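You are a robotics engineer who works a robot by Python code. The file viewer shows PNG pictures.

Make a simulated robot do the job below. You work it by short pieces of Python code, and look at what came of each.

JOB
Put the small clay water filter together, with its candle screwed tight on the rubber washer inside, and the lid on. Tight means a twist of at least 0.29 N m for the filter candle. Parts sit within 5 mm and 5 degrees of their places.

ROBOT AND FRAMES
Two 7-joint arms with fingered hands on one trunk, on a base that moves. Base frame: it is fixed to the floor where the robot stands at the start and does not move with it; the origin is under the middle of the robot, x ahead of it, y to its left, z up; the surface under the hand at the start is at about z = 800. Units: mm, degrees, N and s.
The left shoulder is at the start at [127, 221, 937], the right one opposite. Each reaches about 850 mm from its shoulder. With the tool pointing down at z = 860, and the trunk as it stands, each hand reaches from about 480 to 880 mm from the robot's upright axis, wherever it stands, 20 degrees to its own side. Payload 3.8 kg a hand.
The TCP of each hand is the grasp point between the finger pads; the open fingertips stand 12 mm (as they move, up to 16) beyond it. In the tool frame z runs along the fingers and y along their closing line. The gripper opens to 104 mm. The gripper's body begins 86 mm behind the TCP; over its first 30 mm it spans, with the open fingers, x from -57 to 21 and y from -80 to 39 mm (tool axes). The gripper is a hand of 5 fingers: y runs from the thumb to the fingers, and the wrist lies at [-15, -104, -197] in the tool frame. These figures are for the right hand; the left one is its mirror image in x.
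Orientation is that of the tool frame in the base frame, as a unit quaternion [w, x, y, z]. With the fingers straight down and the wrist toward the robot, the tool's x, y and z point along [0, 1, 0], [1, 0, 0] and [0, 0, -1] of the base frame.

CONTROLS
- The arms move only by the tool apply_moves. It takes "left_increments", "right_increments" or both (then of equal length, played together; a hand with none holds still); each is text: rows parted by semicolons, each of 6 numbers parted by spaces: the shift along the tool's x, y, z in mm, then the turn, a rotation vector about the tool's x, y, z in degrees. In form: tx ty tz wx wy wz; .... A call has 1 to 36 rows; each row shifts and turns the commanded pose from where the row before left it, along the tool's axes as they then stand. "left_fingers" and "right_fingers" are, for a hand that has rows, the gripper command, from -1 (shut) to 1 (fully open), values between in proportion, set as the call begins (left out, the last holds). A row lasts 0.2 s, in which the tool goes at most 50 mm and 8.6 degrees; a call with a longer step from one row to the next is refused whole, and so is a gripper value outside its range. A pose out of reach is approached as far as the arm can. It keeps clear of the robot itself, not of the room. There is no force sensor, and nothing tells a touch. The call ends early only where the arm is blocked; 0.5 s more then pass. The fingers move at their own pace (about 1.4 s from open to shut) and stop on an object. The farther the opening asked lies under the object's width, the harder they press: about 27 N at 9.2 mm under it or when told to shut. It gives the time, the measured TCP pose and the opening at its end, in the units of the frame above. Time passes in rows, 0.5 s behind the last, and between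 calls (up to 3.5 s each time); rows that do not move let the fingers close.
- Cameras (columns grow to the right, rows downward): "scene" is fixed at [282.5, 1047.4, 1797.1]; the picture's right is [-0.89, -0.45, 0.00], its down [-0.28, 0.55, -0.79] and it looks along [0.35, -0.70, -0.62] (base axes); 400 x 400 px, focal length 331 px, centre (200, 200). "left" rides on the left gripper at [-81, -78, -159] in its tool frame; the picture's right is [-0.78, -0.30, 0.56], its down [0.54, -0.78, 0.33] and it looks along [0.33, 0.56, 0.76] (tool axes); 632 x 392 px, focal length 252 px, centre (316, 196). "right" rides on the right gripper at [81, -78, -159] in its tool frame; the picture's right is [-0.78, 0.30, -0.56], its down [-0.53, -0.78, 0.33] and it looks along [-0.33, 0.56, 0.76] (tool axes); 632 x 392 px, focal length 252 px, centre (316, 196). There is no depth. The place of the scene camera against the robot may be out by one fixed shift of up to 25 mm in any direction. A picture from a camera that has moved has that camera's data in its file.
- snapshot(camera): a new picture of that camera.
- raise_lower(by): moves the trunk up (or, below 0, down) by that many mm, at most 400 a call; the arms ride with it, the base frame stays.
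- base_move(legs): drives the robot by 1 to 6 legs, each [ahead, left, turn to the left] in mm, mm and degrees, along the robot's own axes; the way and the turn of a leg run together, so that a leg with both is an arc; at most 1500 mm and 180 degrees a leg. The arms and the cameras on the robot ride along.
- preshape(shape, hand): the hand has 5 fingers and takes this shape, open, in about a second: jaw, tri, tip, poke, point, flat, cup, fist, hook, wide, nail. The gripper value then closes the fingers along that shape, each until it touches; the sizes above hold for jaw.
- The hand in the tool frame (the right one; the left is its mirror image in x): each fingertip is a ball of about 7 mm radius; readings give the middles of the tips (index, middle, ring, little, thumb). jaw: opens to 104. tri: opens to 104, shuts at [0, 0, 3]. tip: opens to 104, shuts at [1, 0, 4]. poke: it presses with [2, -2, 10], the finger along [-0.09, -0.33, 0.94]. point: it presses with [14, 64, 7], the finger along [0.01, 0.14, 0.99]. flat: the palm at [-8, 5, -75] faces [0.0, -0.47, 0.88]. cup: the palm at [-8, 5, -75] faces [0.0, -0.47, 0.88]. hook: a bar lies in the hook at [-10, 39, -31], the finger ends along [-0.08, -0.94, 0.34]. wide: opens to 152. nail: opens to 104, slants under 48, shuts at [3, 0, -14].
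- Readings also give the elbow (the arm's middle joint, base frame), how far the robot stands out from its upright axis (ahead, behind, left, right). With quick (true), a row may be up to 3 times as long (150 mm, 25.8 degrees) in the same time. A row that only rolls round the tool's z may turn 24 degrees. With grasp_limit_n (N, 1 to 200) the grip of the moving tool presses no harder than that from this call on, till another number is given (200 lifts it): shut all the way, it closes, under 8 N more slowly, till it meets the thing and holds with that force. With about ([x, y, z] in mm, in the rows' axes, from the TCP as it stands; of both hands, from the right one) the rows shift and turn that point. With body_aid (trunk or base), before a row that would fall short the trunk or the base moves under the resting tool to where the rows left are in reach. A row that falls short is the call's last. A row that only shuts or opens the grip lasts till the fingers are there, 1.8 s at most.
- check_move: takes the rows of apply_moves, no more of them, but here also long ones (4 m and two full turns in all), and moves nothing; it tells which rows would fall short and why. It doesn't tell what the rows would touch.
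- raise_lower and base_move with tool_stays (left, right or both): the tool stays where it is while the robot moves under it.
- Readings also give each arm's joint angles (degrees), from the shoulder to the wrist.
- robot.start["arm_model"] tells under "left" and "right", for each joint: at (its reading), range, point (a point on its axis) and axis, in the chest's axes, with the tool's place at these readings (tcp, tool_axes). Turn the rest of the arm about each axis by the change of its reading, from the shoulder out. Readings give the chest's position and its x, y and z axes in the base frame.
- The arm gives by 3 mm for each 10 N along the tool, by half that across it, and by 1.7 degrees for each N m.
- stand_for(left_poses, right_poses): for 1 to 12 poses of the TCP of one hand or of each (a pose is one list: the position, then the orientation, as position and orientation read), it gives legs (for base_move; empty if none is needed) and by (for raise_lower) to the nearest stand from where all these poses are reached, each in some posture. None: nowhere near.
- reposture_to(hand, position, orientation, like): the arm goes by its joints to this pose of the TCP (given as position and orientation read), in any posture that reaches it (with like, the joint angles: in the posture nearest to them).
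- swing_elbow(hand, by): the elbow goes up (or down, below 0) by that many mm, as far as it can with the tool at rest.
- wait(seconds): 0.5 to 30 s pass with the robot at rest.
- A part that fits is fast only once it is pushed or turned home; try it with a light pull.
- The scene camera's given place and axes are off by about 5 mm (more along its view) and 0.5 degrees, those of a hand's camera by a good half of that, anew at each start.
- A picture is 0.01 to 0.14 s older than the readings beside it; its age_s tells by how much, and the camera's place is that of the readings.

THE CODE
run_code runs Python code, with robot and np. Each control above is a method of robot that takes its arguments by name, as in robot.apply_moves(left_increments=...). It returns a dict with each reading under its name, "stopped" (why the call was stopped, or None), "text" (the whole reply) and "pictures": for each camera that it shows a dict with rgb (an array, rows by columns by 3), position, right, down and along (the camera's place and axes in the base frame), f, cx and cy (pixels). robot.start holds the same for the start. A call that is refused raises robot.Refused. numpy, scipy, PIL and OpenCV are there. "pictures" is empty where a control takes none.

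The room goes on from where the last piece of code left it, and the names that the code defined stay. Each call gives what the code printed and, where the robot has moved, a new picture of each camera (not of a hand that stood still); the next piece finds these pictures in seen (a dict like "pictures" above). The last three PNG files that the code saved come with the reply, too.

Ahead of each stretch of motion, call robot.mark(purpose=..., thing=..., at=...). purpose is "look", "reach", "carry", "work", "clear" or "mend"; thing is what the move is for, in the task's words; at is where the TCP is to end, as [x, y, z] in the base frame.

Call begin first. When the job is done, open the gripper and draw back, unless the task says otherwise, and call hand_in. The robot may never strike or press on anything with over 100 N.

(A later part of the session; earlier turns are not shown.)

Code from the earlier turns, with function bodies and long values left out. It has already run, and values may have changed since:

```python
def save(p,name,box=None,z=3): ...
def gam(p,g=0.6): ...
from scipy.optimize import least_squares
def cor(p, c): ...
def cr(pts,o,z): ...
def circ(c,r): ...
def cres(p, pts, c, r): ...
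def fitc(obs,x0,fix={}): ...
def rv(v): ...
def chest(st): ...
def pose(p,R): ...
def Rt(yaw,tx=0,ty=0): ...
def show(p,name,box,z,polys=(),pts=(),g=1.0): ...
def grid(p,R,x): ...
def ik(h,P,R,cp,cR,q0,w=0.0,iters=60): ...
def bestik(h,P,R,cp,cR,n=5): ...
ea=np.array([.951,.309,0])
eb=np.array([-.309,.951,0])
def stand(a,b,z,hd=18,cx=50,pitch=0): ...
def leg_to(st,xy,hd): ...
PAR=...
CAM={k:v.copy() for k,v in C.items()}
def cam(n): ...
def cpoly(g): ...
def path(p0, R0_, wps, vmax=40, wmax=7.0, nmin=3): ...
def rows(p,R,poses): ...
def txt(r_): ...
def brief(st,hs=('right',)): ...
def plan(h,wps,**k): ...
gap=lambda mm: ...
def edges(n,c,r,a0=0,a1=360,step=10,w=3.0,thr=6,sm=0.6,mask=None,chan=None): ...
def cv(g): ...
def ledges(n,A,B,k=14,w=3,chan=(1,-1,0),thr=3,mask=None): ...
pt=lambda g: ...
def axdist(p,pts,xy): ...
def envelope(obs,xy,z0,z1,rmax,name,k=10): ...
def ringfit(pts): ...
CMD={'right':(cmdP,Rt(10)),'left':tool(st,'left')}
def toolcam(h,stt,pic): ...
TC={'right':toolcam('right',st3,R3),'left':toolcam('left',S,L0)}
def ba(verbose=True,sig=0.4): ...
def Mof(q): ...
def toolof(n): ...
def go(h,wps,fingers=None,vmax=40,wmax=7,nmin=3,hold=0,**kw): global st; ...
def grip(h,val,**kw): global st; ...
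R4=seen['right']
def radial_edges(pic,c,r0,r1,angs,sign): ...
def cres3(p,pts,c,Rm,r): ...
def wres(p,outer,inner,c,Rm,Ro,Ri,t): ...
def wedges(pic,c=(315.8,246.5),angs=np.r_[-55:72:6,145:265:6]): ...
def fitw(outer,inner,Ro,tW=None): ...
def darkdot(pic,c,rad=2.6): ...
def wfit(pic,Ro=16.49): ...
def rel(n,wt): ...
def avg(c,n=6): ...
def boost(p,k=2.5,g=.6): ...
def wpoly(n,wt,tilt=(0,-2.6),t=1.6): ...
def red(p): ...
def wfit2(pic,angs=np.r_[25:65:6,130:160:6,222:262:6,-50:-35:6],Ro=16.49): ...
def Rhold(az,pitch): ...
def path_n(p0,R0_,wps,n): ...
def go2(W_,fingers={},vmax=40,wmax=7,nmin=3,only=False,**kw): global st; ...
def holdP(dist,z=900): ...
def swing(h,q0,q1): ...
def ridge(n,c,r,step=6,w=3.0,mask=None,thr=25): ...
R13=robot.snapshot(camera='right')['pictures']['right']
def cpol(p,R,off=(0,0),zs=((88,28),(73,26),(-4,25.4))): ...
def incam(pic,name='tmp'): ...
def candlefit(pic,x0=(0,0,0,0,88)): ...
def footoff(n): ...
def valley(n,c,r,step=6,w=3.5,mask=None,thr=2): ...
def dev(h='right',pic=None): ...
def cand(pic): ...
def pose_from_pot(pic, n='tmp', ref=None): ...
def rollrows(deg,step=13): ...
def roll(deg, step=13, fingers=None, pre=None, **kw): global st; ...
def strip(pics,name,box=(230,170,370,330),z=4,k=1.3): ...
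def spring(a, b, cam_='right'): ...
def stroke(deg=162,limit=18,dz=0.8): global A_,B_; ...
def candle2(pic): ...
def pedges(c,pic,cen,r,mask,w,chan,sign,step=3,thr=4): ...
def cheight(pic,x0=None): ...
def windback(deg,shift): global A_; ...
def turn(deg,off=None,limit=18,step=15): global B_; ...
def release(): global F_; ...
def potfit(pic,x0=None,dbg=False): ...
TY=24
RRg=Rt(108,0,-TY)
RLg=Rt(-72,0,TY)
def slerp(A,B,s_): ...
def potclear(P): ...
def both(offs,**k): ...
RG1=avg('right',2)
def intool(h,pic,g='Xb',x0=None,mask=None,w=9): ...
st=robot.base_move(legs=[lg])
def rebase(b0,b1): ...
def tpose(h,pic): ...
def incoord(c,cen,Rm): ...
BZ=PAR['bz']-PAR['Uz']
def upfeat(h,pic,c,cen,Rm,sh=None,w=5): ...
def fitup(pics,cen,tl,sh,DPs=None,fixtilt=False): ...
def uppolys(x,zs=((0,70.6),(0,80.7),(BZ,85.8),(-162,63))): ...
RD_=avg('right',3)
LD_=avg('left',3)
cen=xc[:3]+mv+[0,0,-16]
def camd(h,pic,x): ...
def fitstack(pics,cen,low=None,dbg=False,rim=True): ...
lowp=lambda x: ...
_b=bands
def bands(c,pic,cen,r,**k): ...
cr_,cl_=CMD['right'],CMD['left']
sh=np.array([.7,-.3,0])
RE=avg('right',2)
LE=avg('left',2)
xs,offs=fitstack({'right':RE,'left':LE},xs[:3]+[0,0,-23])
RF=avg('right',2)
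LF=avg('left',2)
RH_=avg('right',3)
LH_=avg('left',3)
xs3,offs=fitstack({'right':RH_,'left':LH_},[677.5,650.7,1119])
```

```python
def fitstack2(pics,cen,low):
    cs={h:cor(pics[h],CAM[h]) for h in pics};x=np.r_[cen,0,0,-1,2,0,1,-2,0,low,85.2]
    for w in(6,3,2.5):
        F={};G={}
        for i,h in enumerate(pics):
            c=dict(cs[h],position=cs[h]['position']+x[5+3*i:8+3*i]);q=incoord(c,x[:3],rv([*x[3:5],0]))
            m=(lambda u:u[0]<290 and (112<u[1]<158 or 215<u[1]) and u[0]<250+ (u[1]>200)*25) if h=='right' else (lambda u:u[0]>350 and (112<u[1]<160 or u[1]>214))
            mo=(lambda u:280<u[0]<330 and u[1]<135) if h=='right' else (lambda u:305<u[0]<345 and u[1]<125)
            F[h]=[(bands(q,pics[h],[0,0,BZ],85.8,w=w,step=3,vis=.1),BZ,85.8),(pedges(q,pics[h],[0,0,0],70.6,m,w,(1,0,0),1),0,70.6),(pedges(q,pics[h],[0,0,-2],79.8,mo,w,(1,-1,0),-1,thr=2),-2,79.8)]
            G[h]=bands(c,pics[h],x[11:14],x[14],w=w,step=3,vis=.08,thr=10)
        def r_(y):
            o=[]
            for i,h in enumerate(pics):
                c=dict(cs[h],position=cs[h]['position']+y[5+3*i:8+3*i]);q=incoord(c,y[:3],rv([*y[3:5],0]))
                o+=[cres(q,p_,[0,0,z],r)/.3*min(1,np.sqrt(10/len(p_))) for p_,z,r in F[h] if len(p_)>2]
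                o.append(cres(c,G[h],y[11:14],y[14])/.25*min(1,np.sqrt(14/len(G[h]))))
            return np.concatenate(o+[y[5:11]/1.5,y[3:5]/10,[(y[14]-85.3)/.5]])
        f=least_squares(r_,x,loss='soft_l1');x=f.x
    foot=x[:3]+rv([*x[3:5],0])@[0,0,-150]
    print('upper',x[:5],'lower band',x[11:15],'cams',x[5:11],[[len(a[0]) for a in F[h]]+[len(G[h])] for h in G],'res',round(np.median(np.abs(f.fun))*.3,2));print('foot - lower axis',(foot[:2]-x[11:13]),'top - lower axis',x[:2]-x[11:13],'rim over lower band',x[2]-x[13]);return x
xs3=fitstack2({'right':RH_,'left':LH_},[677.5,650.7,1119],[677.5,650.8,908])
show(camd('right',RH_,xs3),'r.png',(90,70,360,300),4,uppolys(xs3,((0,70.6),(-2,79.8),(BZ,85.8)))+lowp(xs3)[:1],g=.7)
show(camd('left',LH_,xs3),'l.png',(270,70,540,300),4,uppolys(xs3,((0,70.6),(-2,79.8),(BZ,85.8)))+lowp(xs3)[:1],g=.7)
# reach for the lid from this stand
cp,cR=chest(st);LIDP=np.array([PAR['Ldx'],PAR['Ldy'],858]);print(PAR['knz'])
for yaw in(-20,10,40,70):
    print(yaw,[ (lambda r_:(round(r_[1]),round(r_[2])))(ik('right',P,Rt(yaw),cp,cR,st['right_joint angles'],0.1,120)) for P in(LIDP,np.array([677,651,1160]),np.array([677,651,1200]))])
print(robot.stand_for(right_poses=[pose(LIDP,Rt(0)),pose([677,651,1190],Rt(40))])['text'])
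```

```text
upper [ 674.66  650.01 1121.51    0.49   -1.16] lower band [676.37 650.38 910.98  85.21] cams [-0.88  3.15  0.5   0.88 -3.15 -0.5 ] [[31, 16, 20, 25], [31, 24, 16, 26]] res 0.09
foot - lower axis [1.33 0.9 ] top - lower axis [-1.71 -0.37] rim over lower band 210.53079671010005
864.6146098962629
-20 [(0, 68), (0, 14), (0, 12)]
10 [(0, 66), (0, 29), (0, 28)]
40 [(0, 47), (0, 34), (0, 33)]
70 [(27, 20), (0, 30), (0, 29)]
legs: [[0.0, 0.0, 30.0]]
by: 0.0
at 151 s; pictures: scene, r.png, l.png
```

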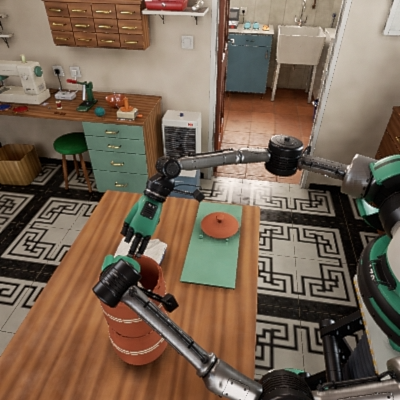

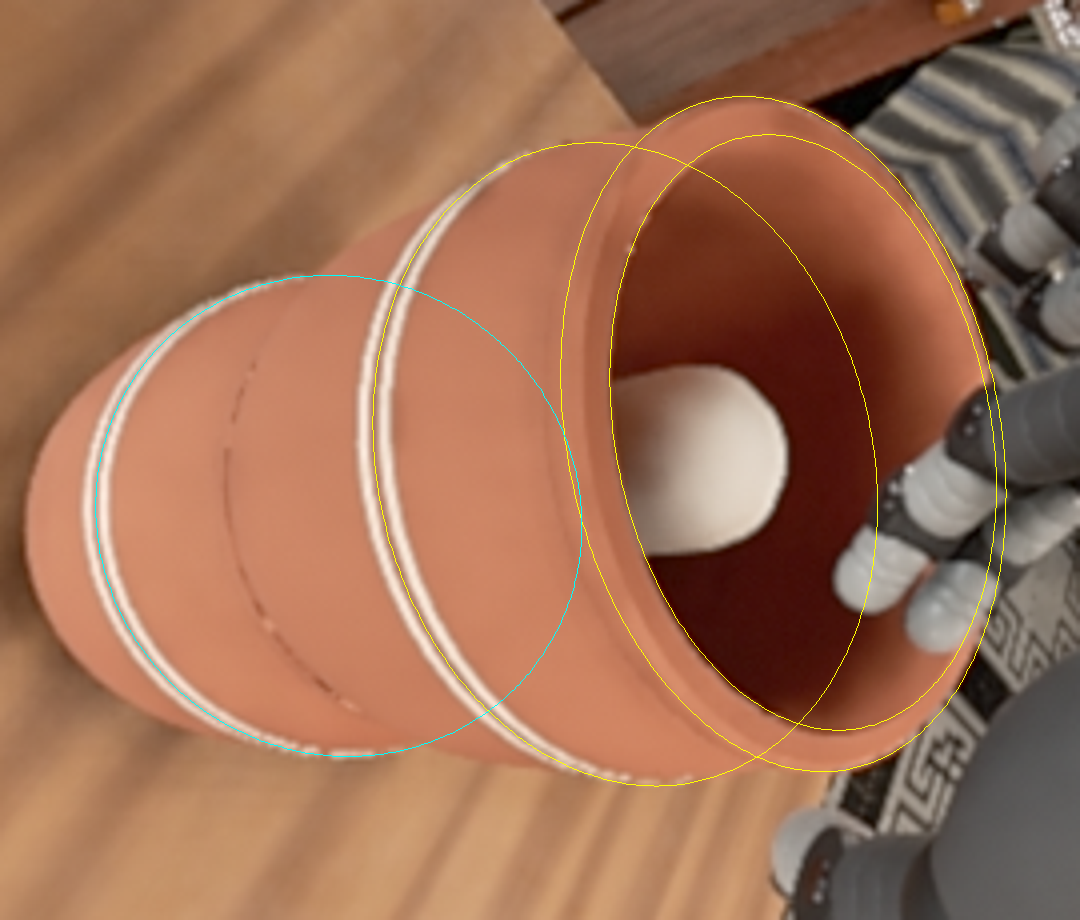

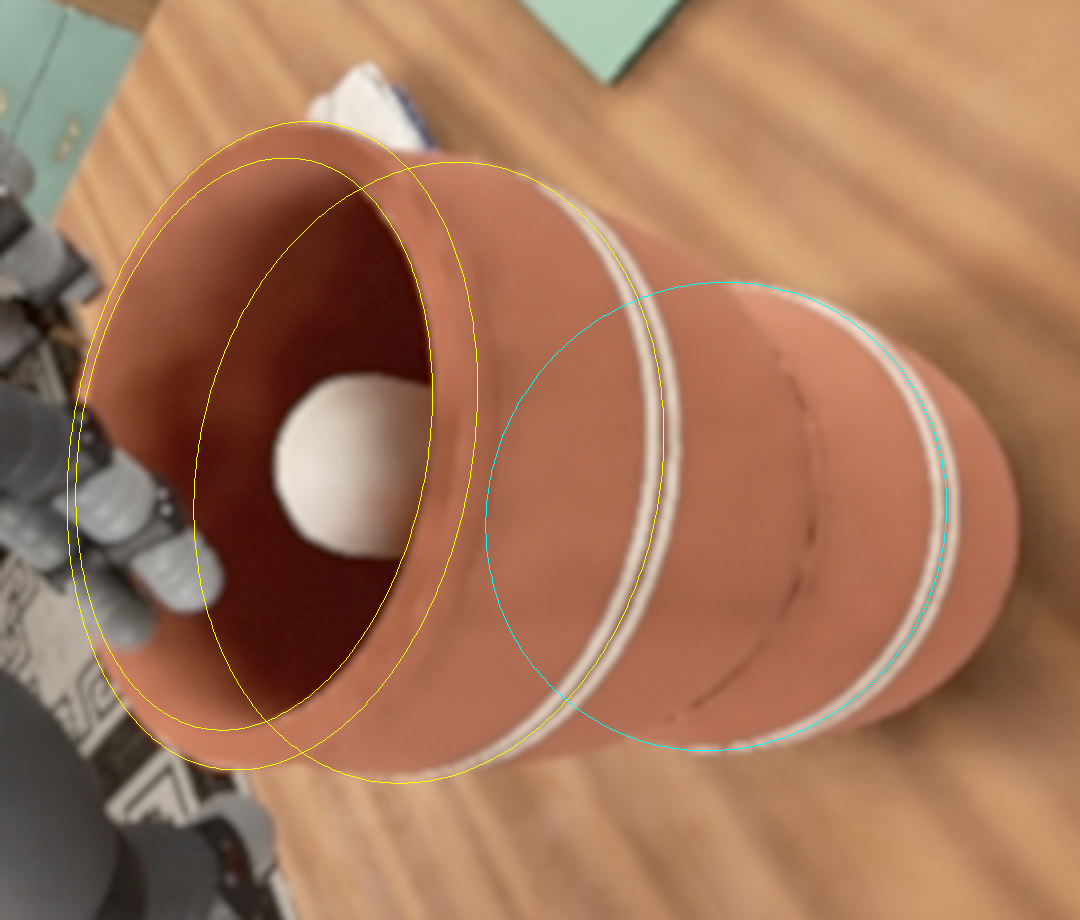

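```python
save(gam(R4,.9),'r.png',(60,5,200,130),9)
save(gam(R13,.9),'r2.png',(75,105,165,180),12)
save(gam(RG1,.9),'r3.png',(65,325,165,392),11)
c=camd('right',RD_,xs);
for h,pic,m in(('right',RD_,lambda u:u[0]<195 and 170<u[1]<228),('left',LD_,lambda u:u[0]>430 and 170<u[1]<225)):
    xx,_=fitstack({'right':RD_,'left':LD_},cen) if h=='right' else (xx,0)
    c=camd(h,pic,xx);E=pedges(c,pic,[xx[11],xx[12],968],65.9,m,3,(1,0,0),1,thr=2);print(h,len(E),fitc([(c,E)],[xx[11],xx[12],968,65.9],{0:xx[11],1:xx[12],3:65.9}))
```

```text
upper [ 677.2   650.93 1142.6     0.82    0.26] lower band [676.97 650.83 906.81  85.44] cams [-1.16  2.01 -0.37  1.16 -2.01 -0.71] n [28, 28] res 0.06
foot - lower axis [-0.46  2.32] top - lower axis [0.23 0.11] rim over lower band 235.78819667030837
right 19 (array([677. , 650.8, 969.7,  65.9]), 0.35)
left 17 (array([677. , 650.8, 968.1,  65.9]), 0.27)
at 151 s; pictures: r.png, r2.png, r3.png
```

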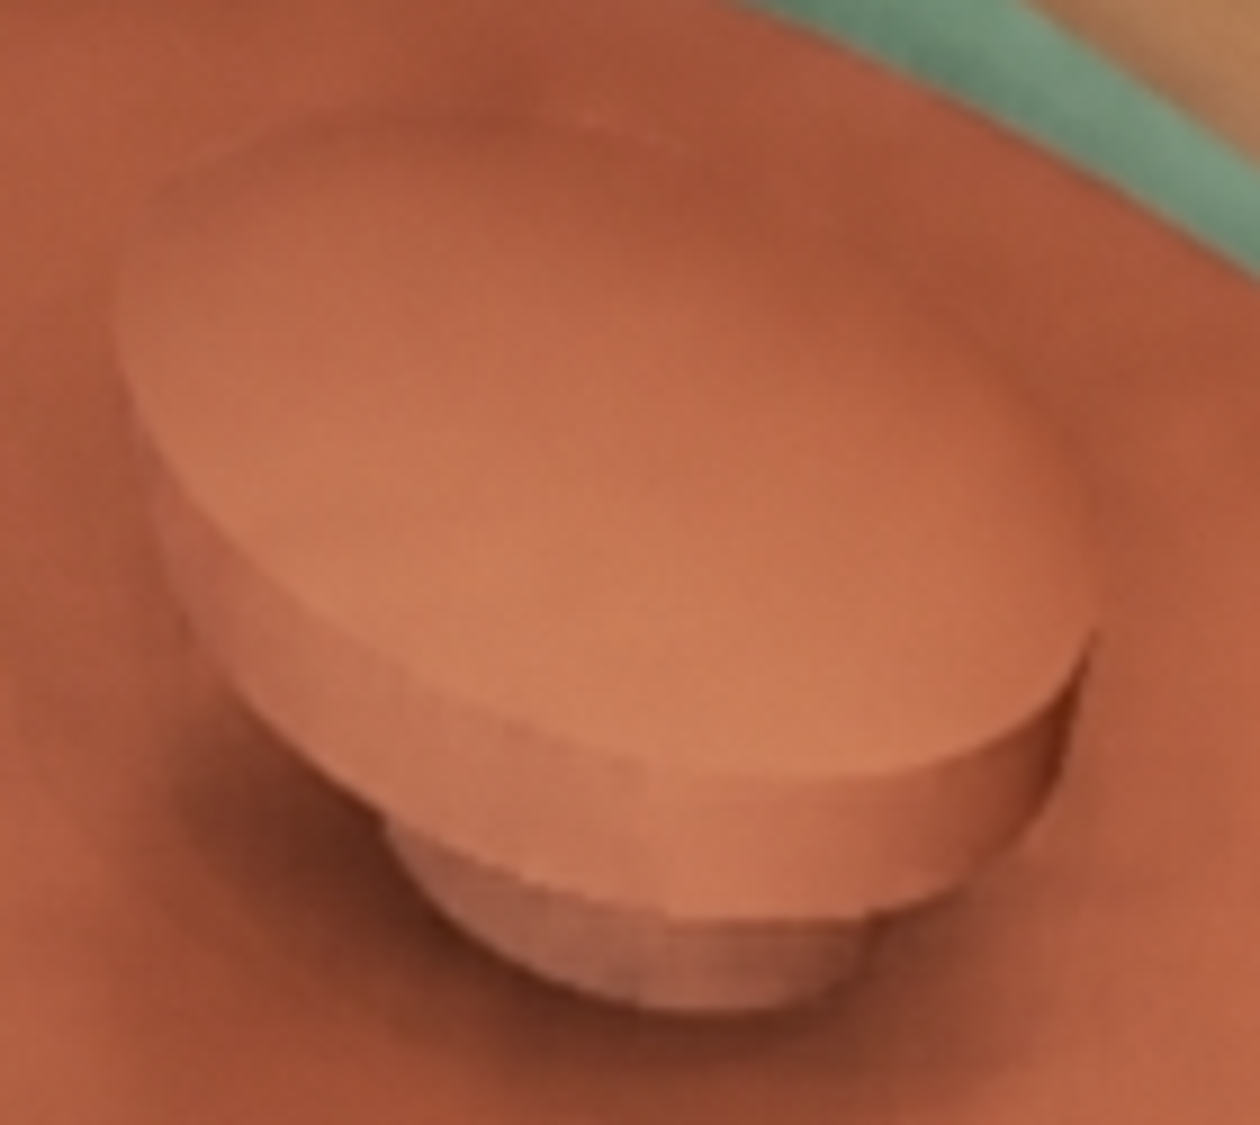

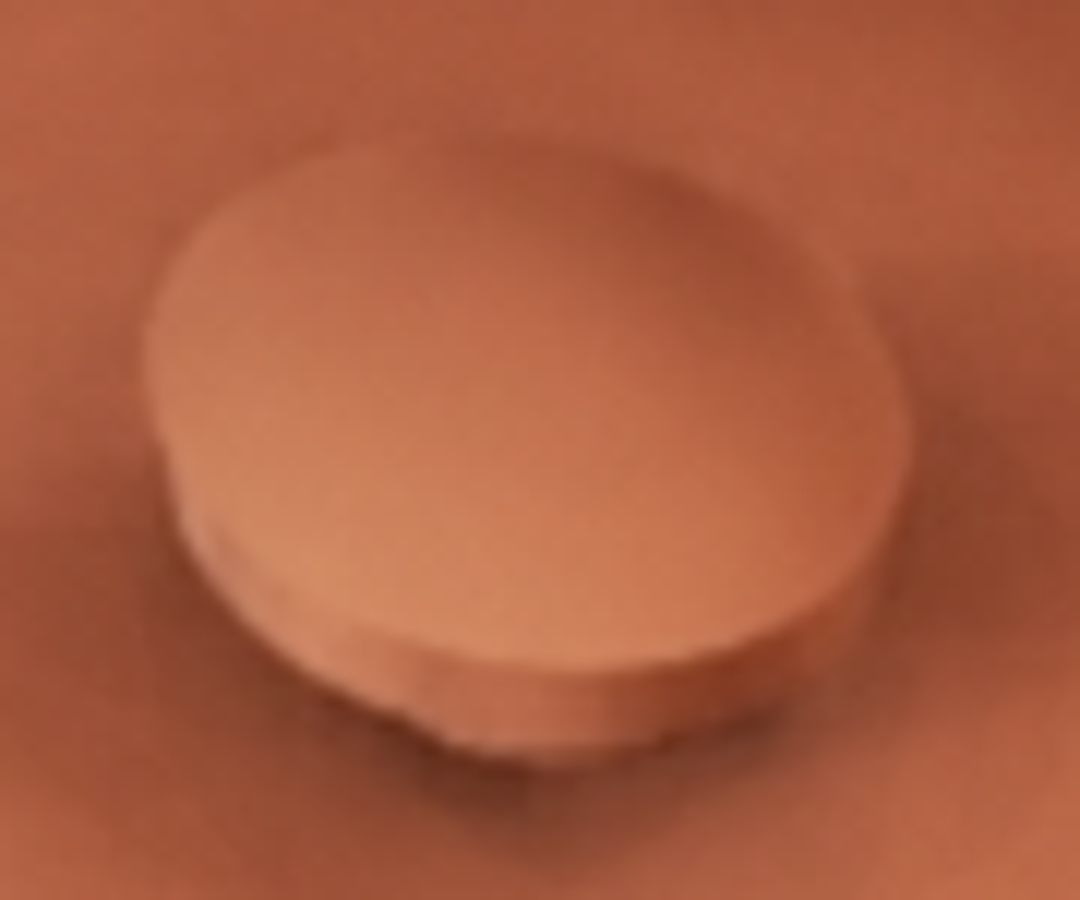

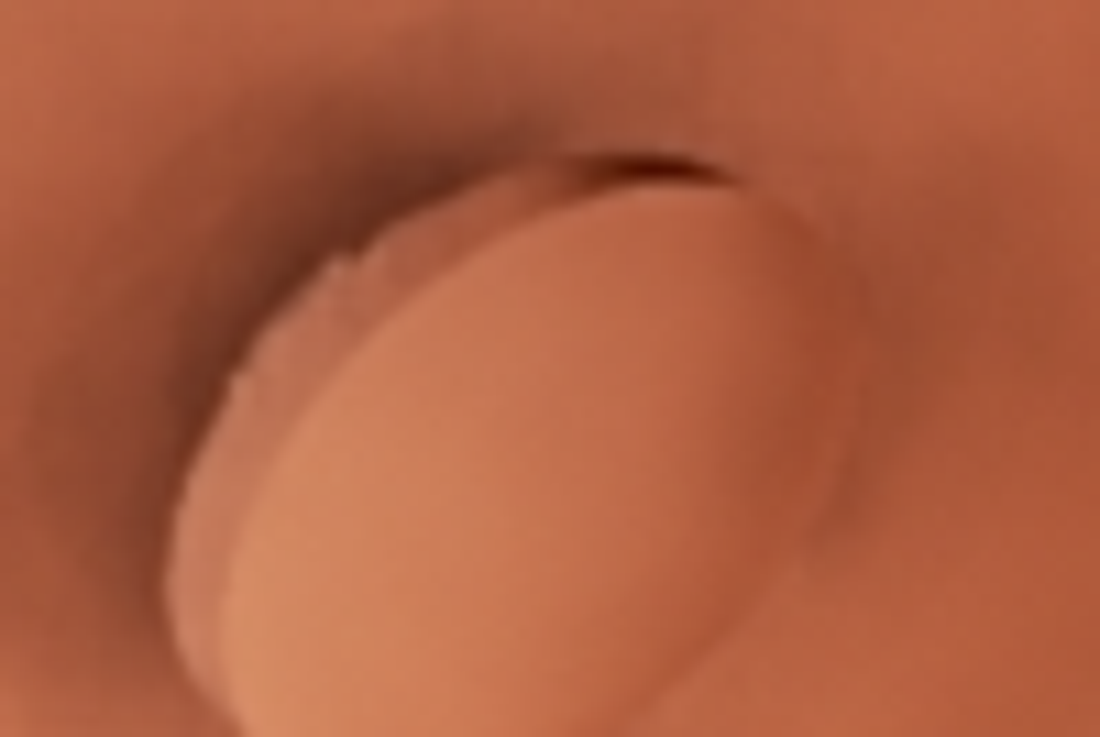

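```python
kt=[(cam('R4'),cr([(115,310),(160,450),(300,595),(550,735),(820,776),(1000,730),(1095,630)],(60,5),9)),(cam('R13'),cr([(146,370),(230,540),(400,640),(580,672),(780,620),(912,440),(700,180)],(75,105),12)),(cor(RG1,CAM['right']),cr([(225,620),(300,420),(480,255),(650,188)],(65,325),11))]
kb=[(cam('R4'),cr([(240,690),(380,810),(670,915),(860,913),(1000,850)],(60,5),9)),(cam('R13'),cr([(200,560),(300,665),(400,712),(700,730)],(75,105),12)),(cor(RG1,CAM['right']),cr([(170,560),(230,390),(380,235),(540,160)],(65,325),11))]
nb=[(cam('R4'),cr([(400,850),(500,955),(690,1015),(830,985)],(60,5),9))]
k=fitc(kt,[682,68,864,17]);print('top edge',k);fx={0:k[0][0],1:k[0][1]}
print('head lower',fitc(kb,[682,68,856,17],fx),'neck foot',fitc(nb,[682,68,842,10],fx))
KN=k[0]
```

```text
top edge (array([682.7,  67.6, 866.1,  16.9]), 0.44)
head lower (array([682.7,  67.6, 855.7,  16.8]), 0.36) neck foot (array([682.7,  67.6, 839.4,  10.8]), 0.29)
at 151 s; pictures: none, as the robot has not moved
```

```python
cr_,cl_=CMD['right'],CMD['left'];RLid=Rt(22)
W_={'right':[(cr_[0]-eb*90+[0,0,8],slerp(RRg,RLid,.22)),([695,230,1060],slerp(RRg,RLid,.75)),([683,78,955],RLid),([681.5,67,915],RLid)],
    'left':[(cl_[0]+eb*45-ea*50+[0,0,12],RLg),(cl_[0]+eb*85-ea*150+[0,0,10],Rt(-50,0,TY))]}
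robot.mark(purpose="reach",thing="lid",at=[682.7,67.6,863.])
go2(W_,fingers={'right':gap(52)},vmax=38)
RK=avg('right',2);c=cor(RK,CAM['right'])
show(c,'r.png',(150,130,420,380),4.5,[(circ(KN[:3],KN[3]),'cyan'),(cpoly('lid'),'cyan')],g=.8)
sK=avg('scene',3);save(gam(sK,.7),'s.png',(70,220,200,380),7)
```

```text
t 155.0 stopped None
right [680.2  65.9 913.1] y [0.93 0.37 0.  ] z [-0.  0. -1.] gap 50.2 q [71.0, 79.2, -101.4, 71.9, 116.0, -24.3, -28.1] elbow [301.6, -2.7, 1276.5]
  tips [[8.5, 33.0, 4.5], [-7.9, 32.5, 4.2], [-24.6, -7.1, -55.0], [-36.4, -7.6, -62.6], [0.0, -33.4, 2.7]]
left [ 485.9  757.  1165.4] y [ 0.64 -0.77 -0.  ] z [ 0.31  0.26 -0.91] gap 38.5 q [46.0, 45.6, -28.2, 115.6, 64.7, -81.4, -30.0] elbow [112.9, 903.9, 1175.1]
  tips [[-8.8, 25.8, 3.6], [8.9, 26.1, 4.3], [24.5, -7.3, -54.7], [35.5, -7.9, -60.9], [-0.1, -26.4, 2.6]]
{'right': array([681.5,  67. , 915. ]), 'left': array([ 486.97,  756.98, 1165.34])}
spread [0. 0. 0.] 1.7408951713596832
spread [0. 0. 0.] 0.5355599979675989
at 155 s; pictures: scene, right, left, r.png, s.png
```

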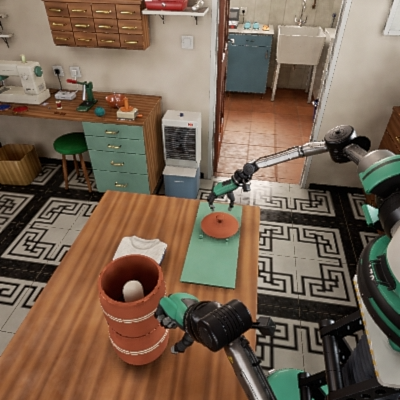

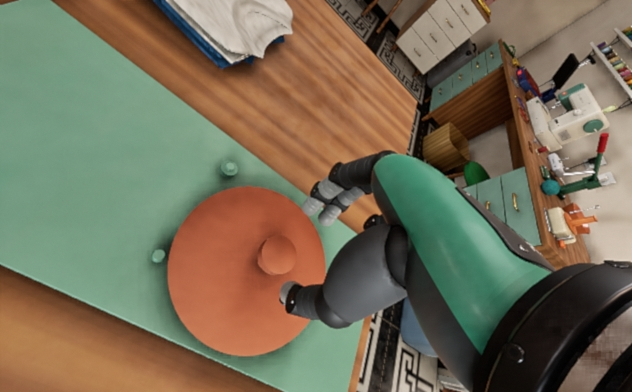

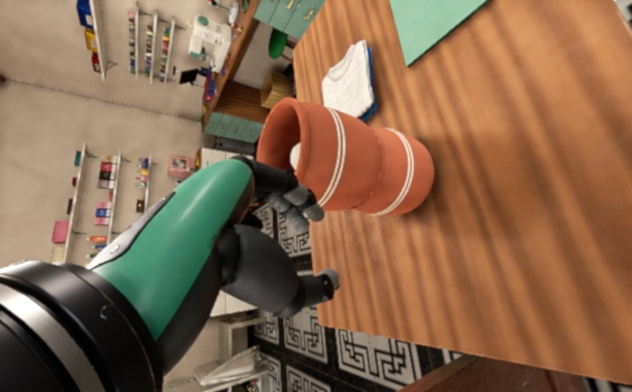

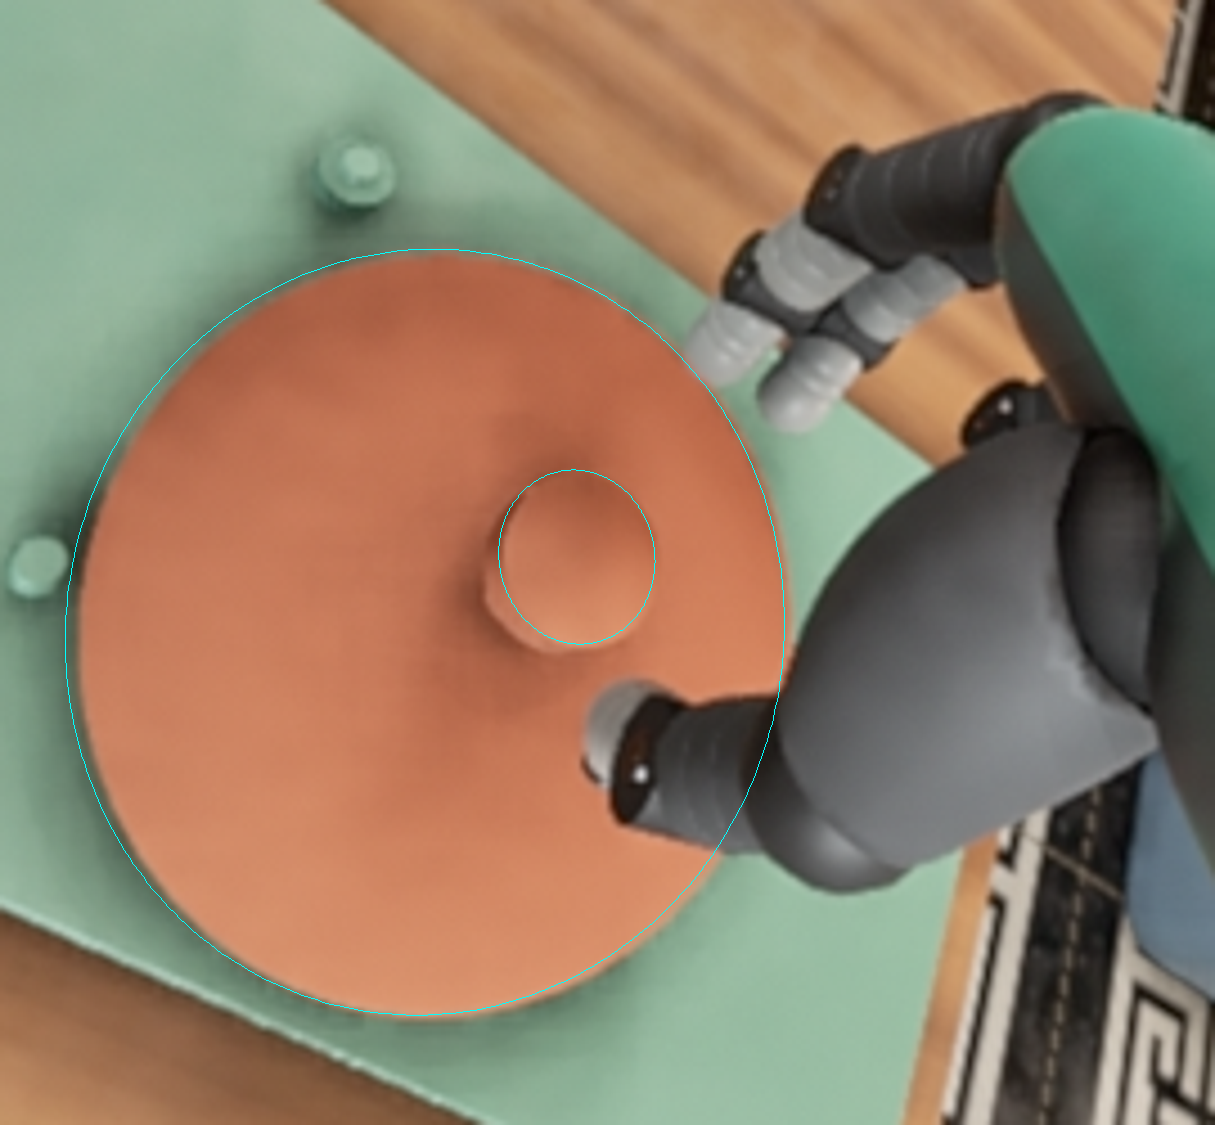

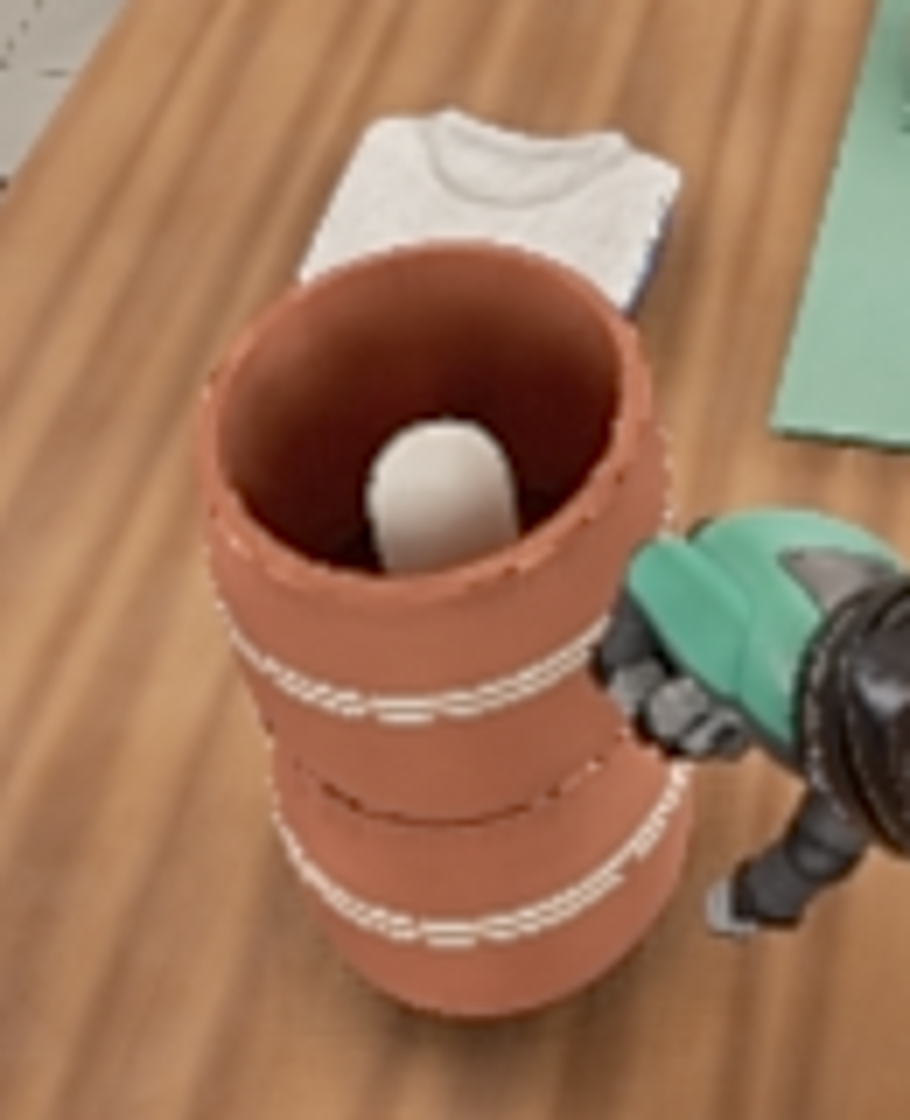

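```python
c=cor(RK,CAM['right']);p,R=tpose('right',RK)
E=pedges(c,RK,*cv('lid'),lambda u:u[0]<295 and not(u[0]>270 and 275<u[1]<330),4,(1,-1,0),-1,step=6)
lf=fitc([(c,E)],[682,68,821.4,82.3],{3:82.3});lf2=fitc([(c,E)],[682,68,821.4,82.3],{2:821.4});print(lf,lf2)
kn=fitc([(c,cr([(504,545),(515,600),(555,642),(600,648),(640,620),(657,560),(525,497)],(150,130),4.5))],[682,68,866,16.9],{2:866.1,3:16.9});print(kn,p)
tgt=np.array([(lf2[0][0]+kn[0][0])/2,(lf2[0][1]+kn[0][1])/2,863.3])-R@np.array([0,0.8,0]);mv=tgt-p;print(mv)
cp_=CMD['right'][0]
go('right',[(cp_+mv*[1,1,.55],RLid),(cp_+mv,RLid)],vmax=12)
RK1=avg('right',2)
grip('right',-1,grasp_limit_n=22)
RK2=avg('right',2)
strip([RK1,RK2],'r.png',box=(250,170,380,330),z=5,k=1)
```

```text
(array([683. ,  66.2, 821.6,  82.3]), 0.11) (array([683.1,  66.1, 821.4,  82.4]), 0.11)
(array([682.8,  66.5, 866.1,  16.9]), 0.26) [680.01  64.35 914.64]
[  2.2    1.66 -51.34]
t 156.7 stopped None
right [683.5  67.4 863.1] y [0.93 0.37 0.  ] z [ 0.  0. -1.] gap 50.2 q [65.8, 72.8, -103.5, 64.0, 130.6, -19.5, -40.7] elbow [324.8, 11.9, 1253.5]
  tips [[8.5, 33.0, 4.5], [-7.9, 32.5, 4.2], [-24.6, -7.1, -55.0], [-36.4, -7.6, -62.6], [0.0, -33.4, 2.7]]
  cmd [683.7   68.66 863.66]
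spread [0. 0. 0.] 10.190279078403513
t 159.4 stopped None
right [683.2  68.4 863.5] y [0.93 0.37 0.  ] z [ 0.  0. -1.] gap 23.0 q [65.9, 72.7, -103.5, 64.0, 130.3, -19.5, -40.5] elbow [325.6, 16.9, 1252.5]
  tips [[9.8, 19.6, 3.3], [-10.1, 19.1, 4.4], [-25.1, -6.2, -65.4], [-37.0, -4.9, -70.1], [0.6, -20.4, 3.1]]
spread [0. 0. 0.] 3.055197434986653
at 159 s; pictures: scene, right, r.png
```

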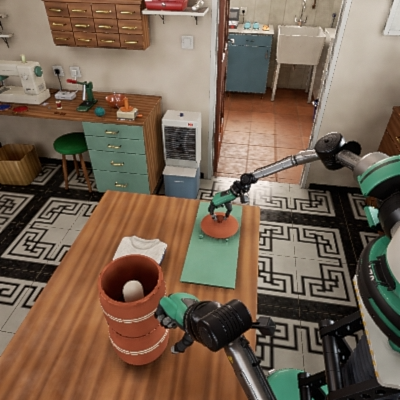

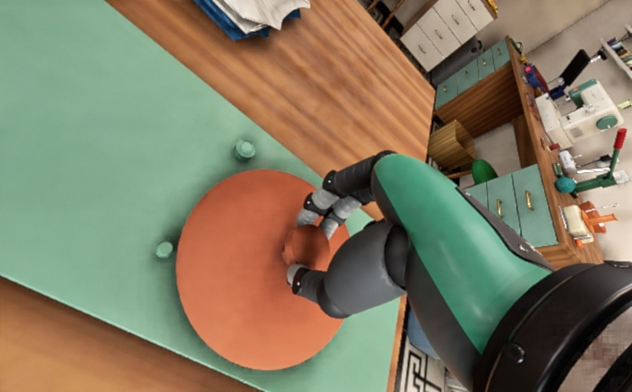

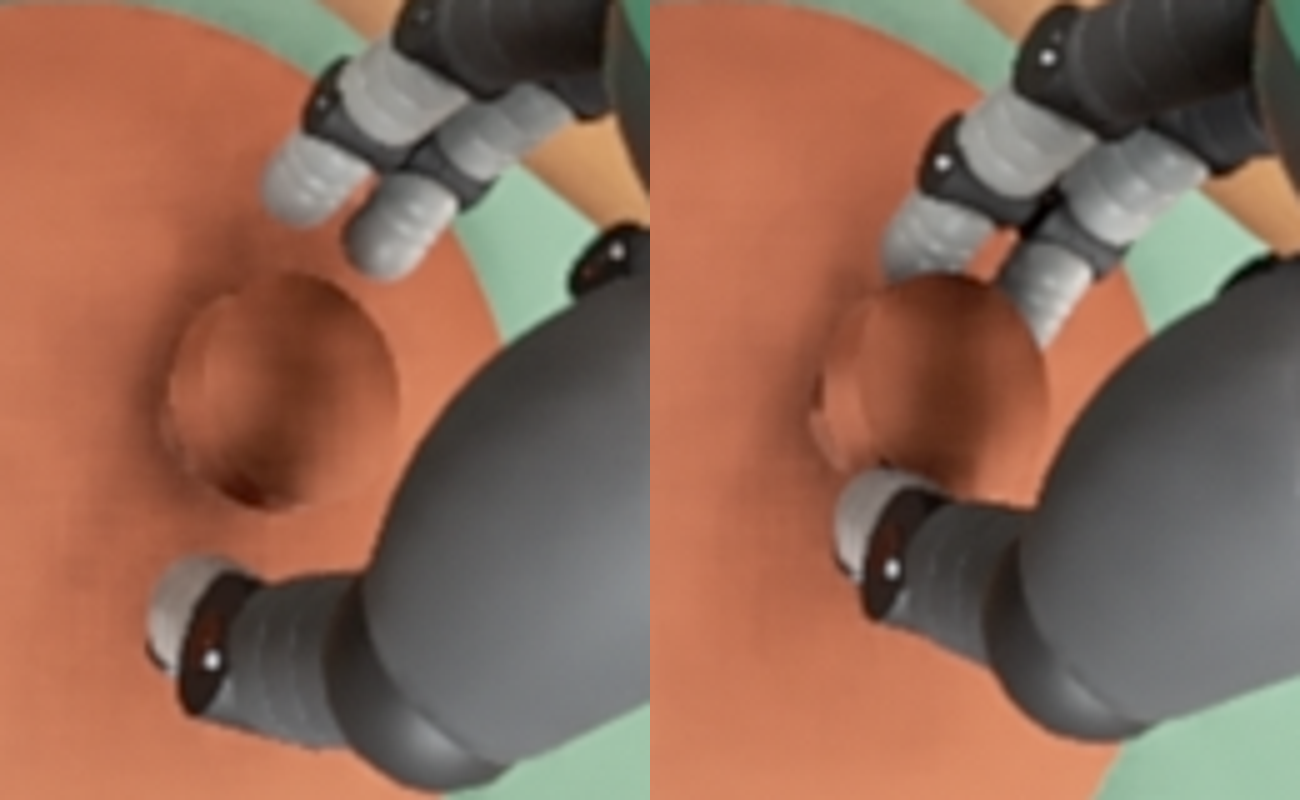

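```python
cp_=CMD['right'][0];RL2=Rt(42)
robot.mark(purpose="carry",thing="lid",at=[676.,650.5,1164.])
go('right',[(cp_+[0,0,30],RLid)],vmax=9)
RK3=avg('right',2)
def lidtool(pic,mask=lambda u:u[0]<272,w=5):
    tcr=cor(TC['right'],CAM['right']);x=np.array([0,0,42,0,0.])
    for w_ in(w+3,3):
        q=incoord(tcr,x[:3],rv([*x[3:],0]));E=pedges(q,pic,[0,0,0],82.4,mask,w_,(1,-1,0),-1,step=4,thr=2)
        f=least_squares(lambda y:np.r_[cres(incoord(tcr,y[:3],rv([*y[3:],0])),E,[0,0,0],82.4),y[3:]/8],x,loss='soft_l1',f_scale=.3);x=f.x
    return x,len(E),round(np.median(np.abs(f.fun)),2)
m=lambda u:u[0]<300 and not(u[0]>283 and u[1]>200 and u[1]<340) or (u[1]>335 and u[0]<335)
print(lidtool(RK1,m),lidtool(RK2,m),lidtool(RK3,m),sep='\n')
```

```text
t 160.9 stopped None
right [681.8  66.8 892.7] y [0.93 0.37 0.  ] z [ 0.  0. -1.] gap 22.4 q [71.6, 76.6, -105.5, 69.0, 121.9, -21.8, -32.6] elbow [313.4, 5.1, 1268.9]
  tips [[8.4, 19.4, 4.2], [-10.1, 19.1, 4.4], [-24.7, -4.9, -65.8], [-36.6, -5.4, -71.5], [0.7, -21.2, 2.7]]
  cmd [683.7   68.66 893.66]
spread [0. 0. 0.] 1.7358503132265564
(array([-1.12,  0.95, 42.88,  0.23, -0.01]), 57, np.float64(0.07))
(array([-1.18,  1.52, 43.05,  0.16,  0.01]), 57, np.float64(0.09))
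(array([-0.78,  1.43, 43.69,  0.65,  0.31]), 57, np.float64(0.1))
at 161 s; pictures: scene, right
```

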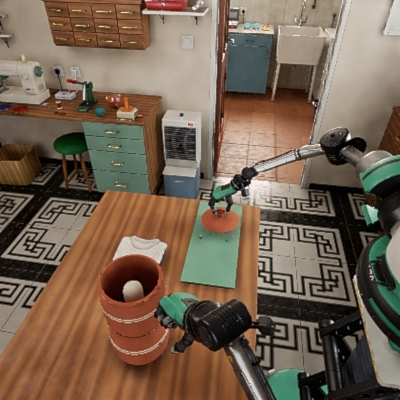

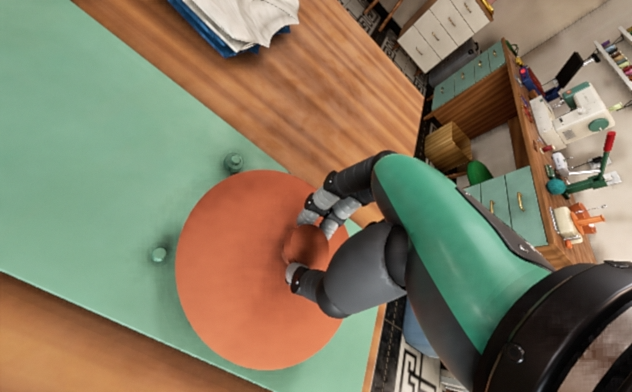

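```python
go('right',[([672,170,1010],Rt(26)),([662,330,1160],Rt(33)),([668,480,1206],Rt(39)),([676.5,625,1203],RL2),([677.5,651,1192],RL2)],vmax=34)
RM_=avg('right',3);LM_=avg('left',3);sM=avg('scene',2)
xl,_,_=lidtool(RM_,lambda u:u[0]<300 and not(u[0]>283 and u[1]>200 and u[1]<340) and not (195<u[1]<320 and u[0]<215));print(xl)
p,R=tpose('right',RM_);lc=p+R@xl[:3];print(p,lc)
ST=np.array([676.3,650.5,1120.3,0,0])
show(cor(RM_,CAM['right']),'r.png',(120,130,400,392),4.5,[(circ(lc,82.4),'cyan')]+uppolys(ST,((0,80),(BZ,85.8))),g=.8)
show(cor(LM_,CAM['left']),'l.png',(170,50,440,240),4.5,[(circ(lc,82.4),'cyan')]+uppolys(ST,((0,80),(BZ,85.8))),g=.8)
```

```text
t 166.7 stopped None
right [ 678.5  652.5 1192.3] y [0.75 0.67 0.  ] z [ 0.  0. -1.] gap 22.9 q [101.3, 12.9, -93.2, 57.3, 84.9, -60.1, 23.5] elbow [428.4, 295.7, 1357.7]
  tips [[8.5, 19.0, 2.7], [-10.1, 19.1, 4.4], [-24.7, -4.9, -65.8], [-36.6, -5.4, -71.5], [-0.8, -20.7, 3.1]]
  cmd [ 677.5  651.  1192. ]
spread [0. 0. 0.] 1.1280341800220854
spread [0. 0. 0.] 3.5386072855815196
spread [0. 0. 0.] 0.39921666666666666
[-0.92  1.57 43.97  0.74  2.33]
[ 677.04  650.3  1192.6 ] [ 678.85  650.54 1148.63]
at 167 s; pictures: scene, right, r.png, l.png
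```

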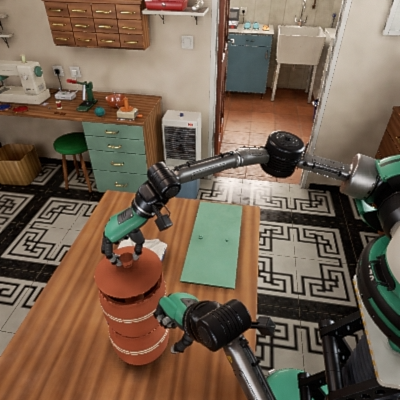

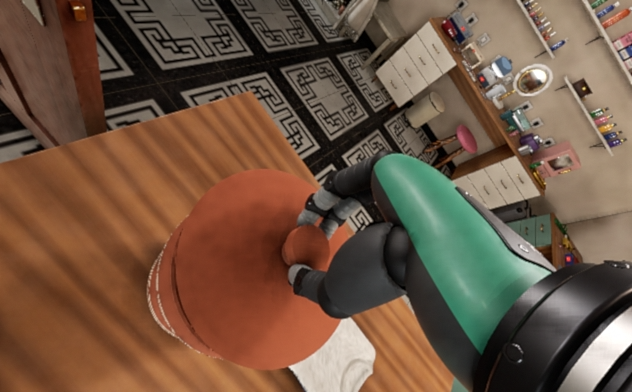

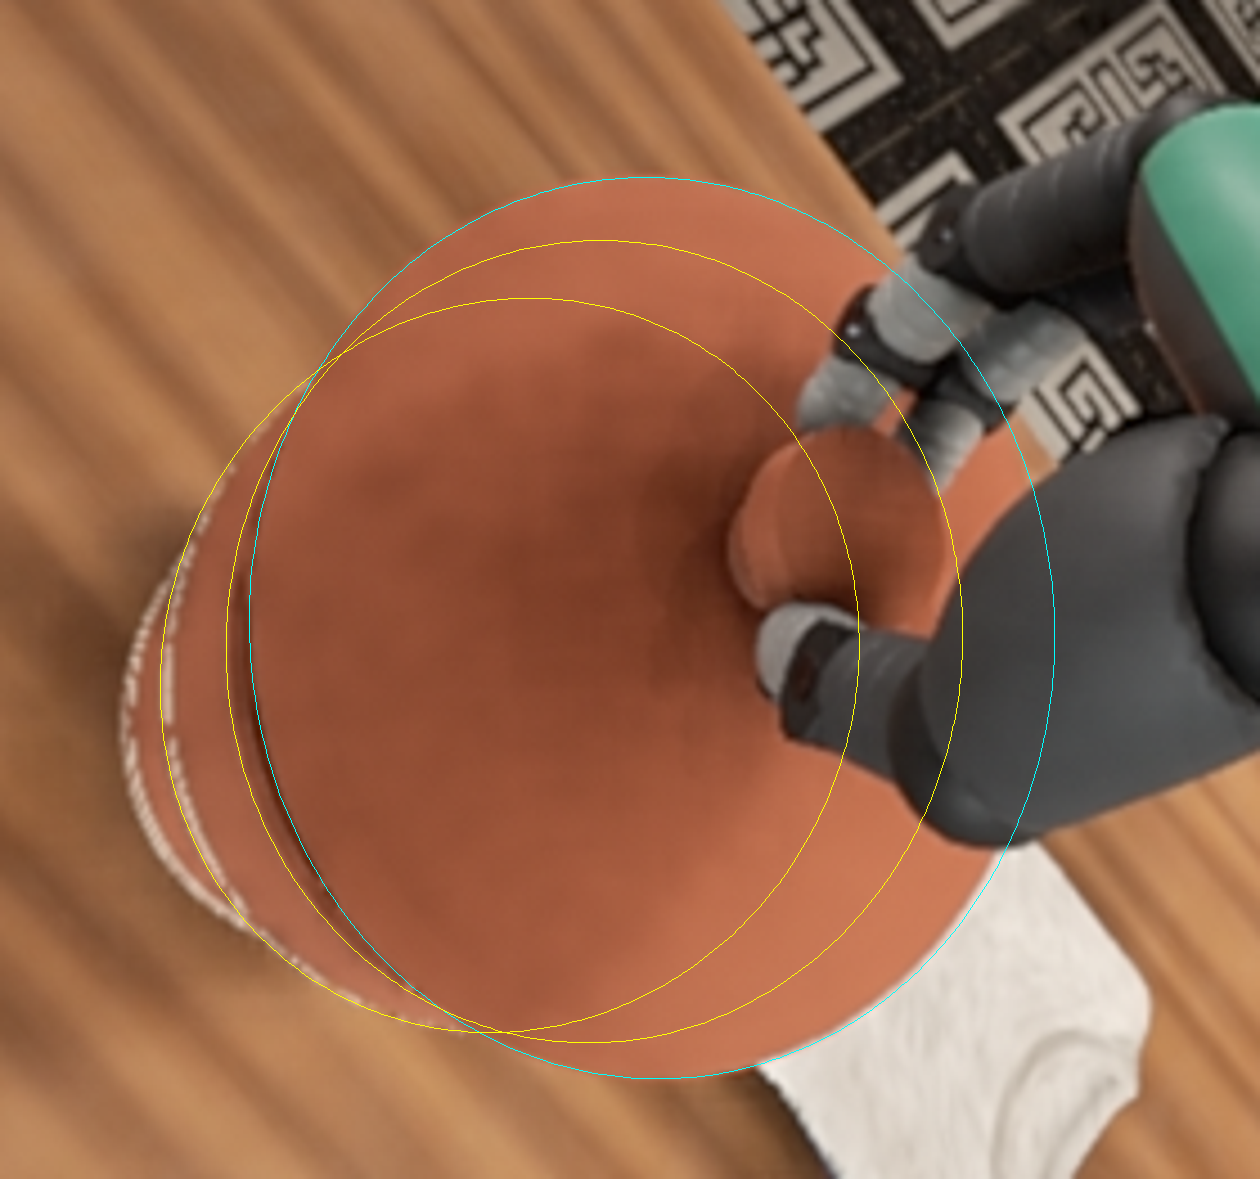

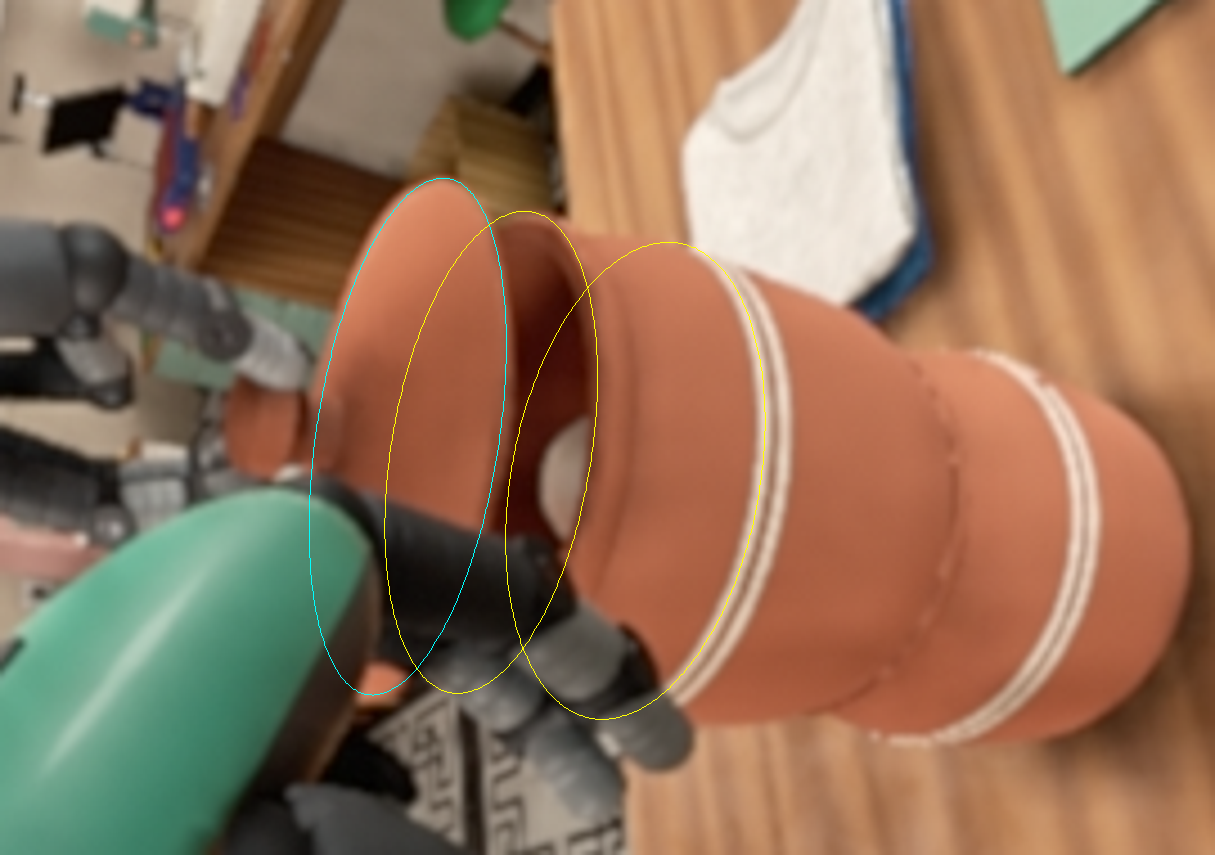

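```python
c=cor(RM_,CAM['right'])
ub=cr([(272,425),(232,470),(204,520),(180,585),(168,660),(170,730),(185,805),(212,870),(245,920),(300,966),(360,1001),(430,1026)],(120,130),4.5)
for z in(1061,1064.5,1068):print(z,fitc([(c,ub)],[677,650,z,85.8],{2:z,3:85.8}))
print('free',fitc([(c,ub)],[677,650,1064,85.8],{3:85.8}))
lb=cr([(165,585),(140,640),(126,720),(135,795),(165,860),(210,905)],(120,130),4.5);print('lower',fitc([(c,lb)],[677,650,907,85.4],{2:907,3:85.4}))
print('lid',lc,lidtool(RM_,lambda u:(u[1]<215 and u[0]<300) or (u[1]>357 and u[0]<340) or (u[1]>325 and 300<u[0]<340)))
cs_=cam('sc')
show(dict(cs_,rgb=sM['rgb']),'s.png',(85,235,180,345),10,[(circ(lc,82.4),'cyan')]+uppolys(np.array([678.5,650.5,1120.3,0,0]),((0,80),(BZ,85.8))),g=.7)
```

```text
1061 (array([ 677.3,  649.5, 1061. ,   85.8]), 0.35)
1064.5 (array([ 677.2,  649.6, 1064.5,   85.8]), 0.44)
1068 (array([ 677.1,  649.7, 1068. ,   85.8]), 0.58)
free (array([ 677.4,  649.5, 1059.6,   85.8]), 0.34)
lower (array([676.9, 650.2, 907. ,  85.4]), 0.14)
lid [ 678.85  650.54 1148.63] (array([-0.94,  1.56, 44.  ,  0.65,  2.33]), 40, np.float64(0.08))
at 167 s; pictures: s.png
```

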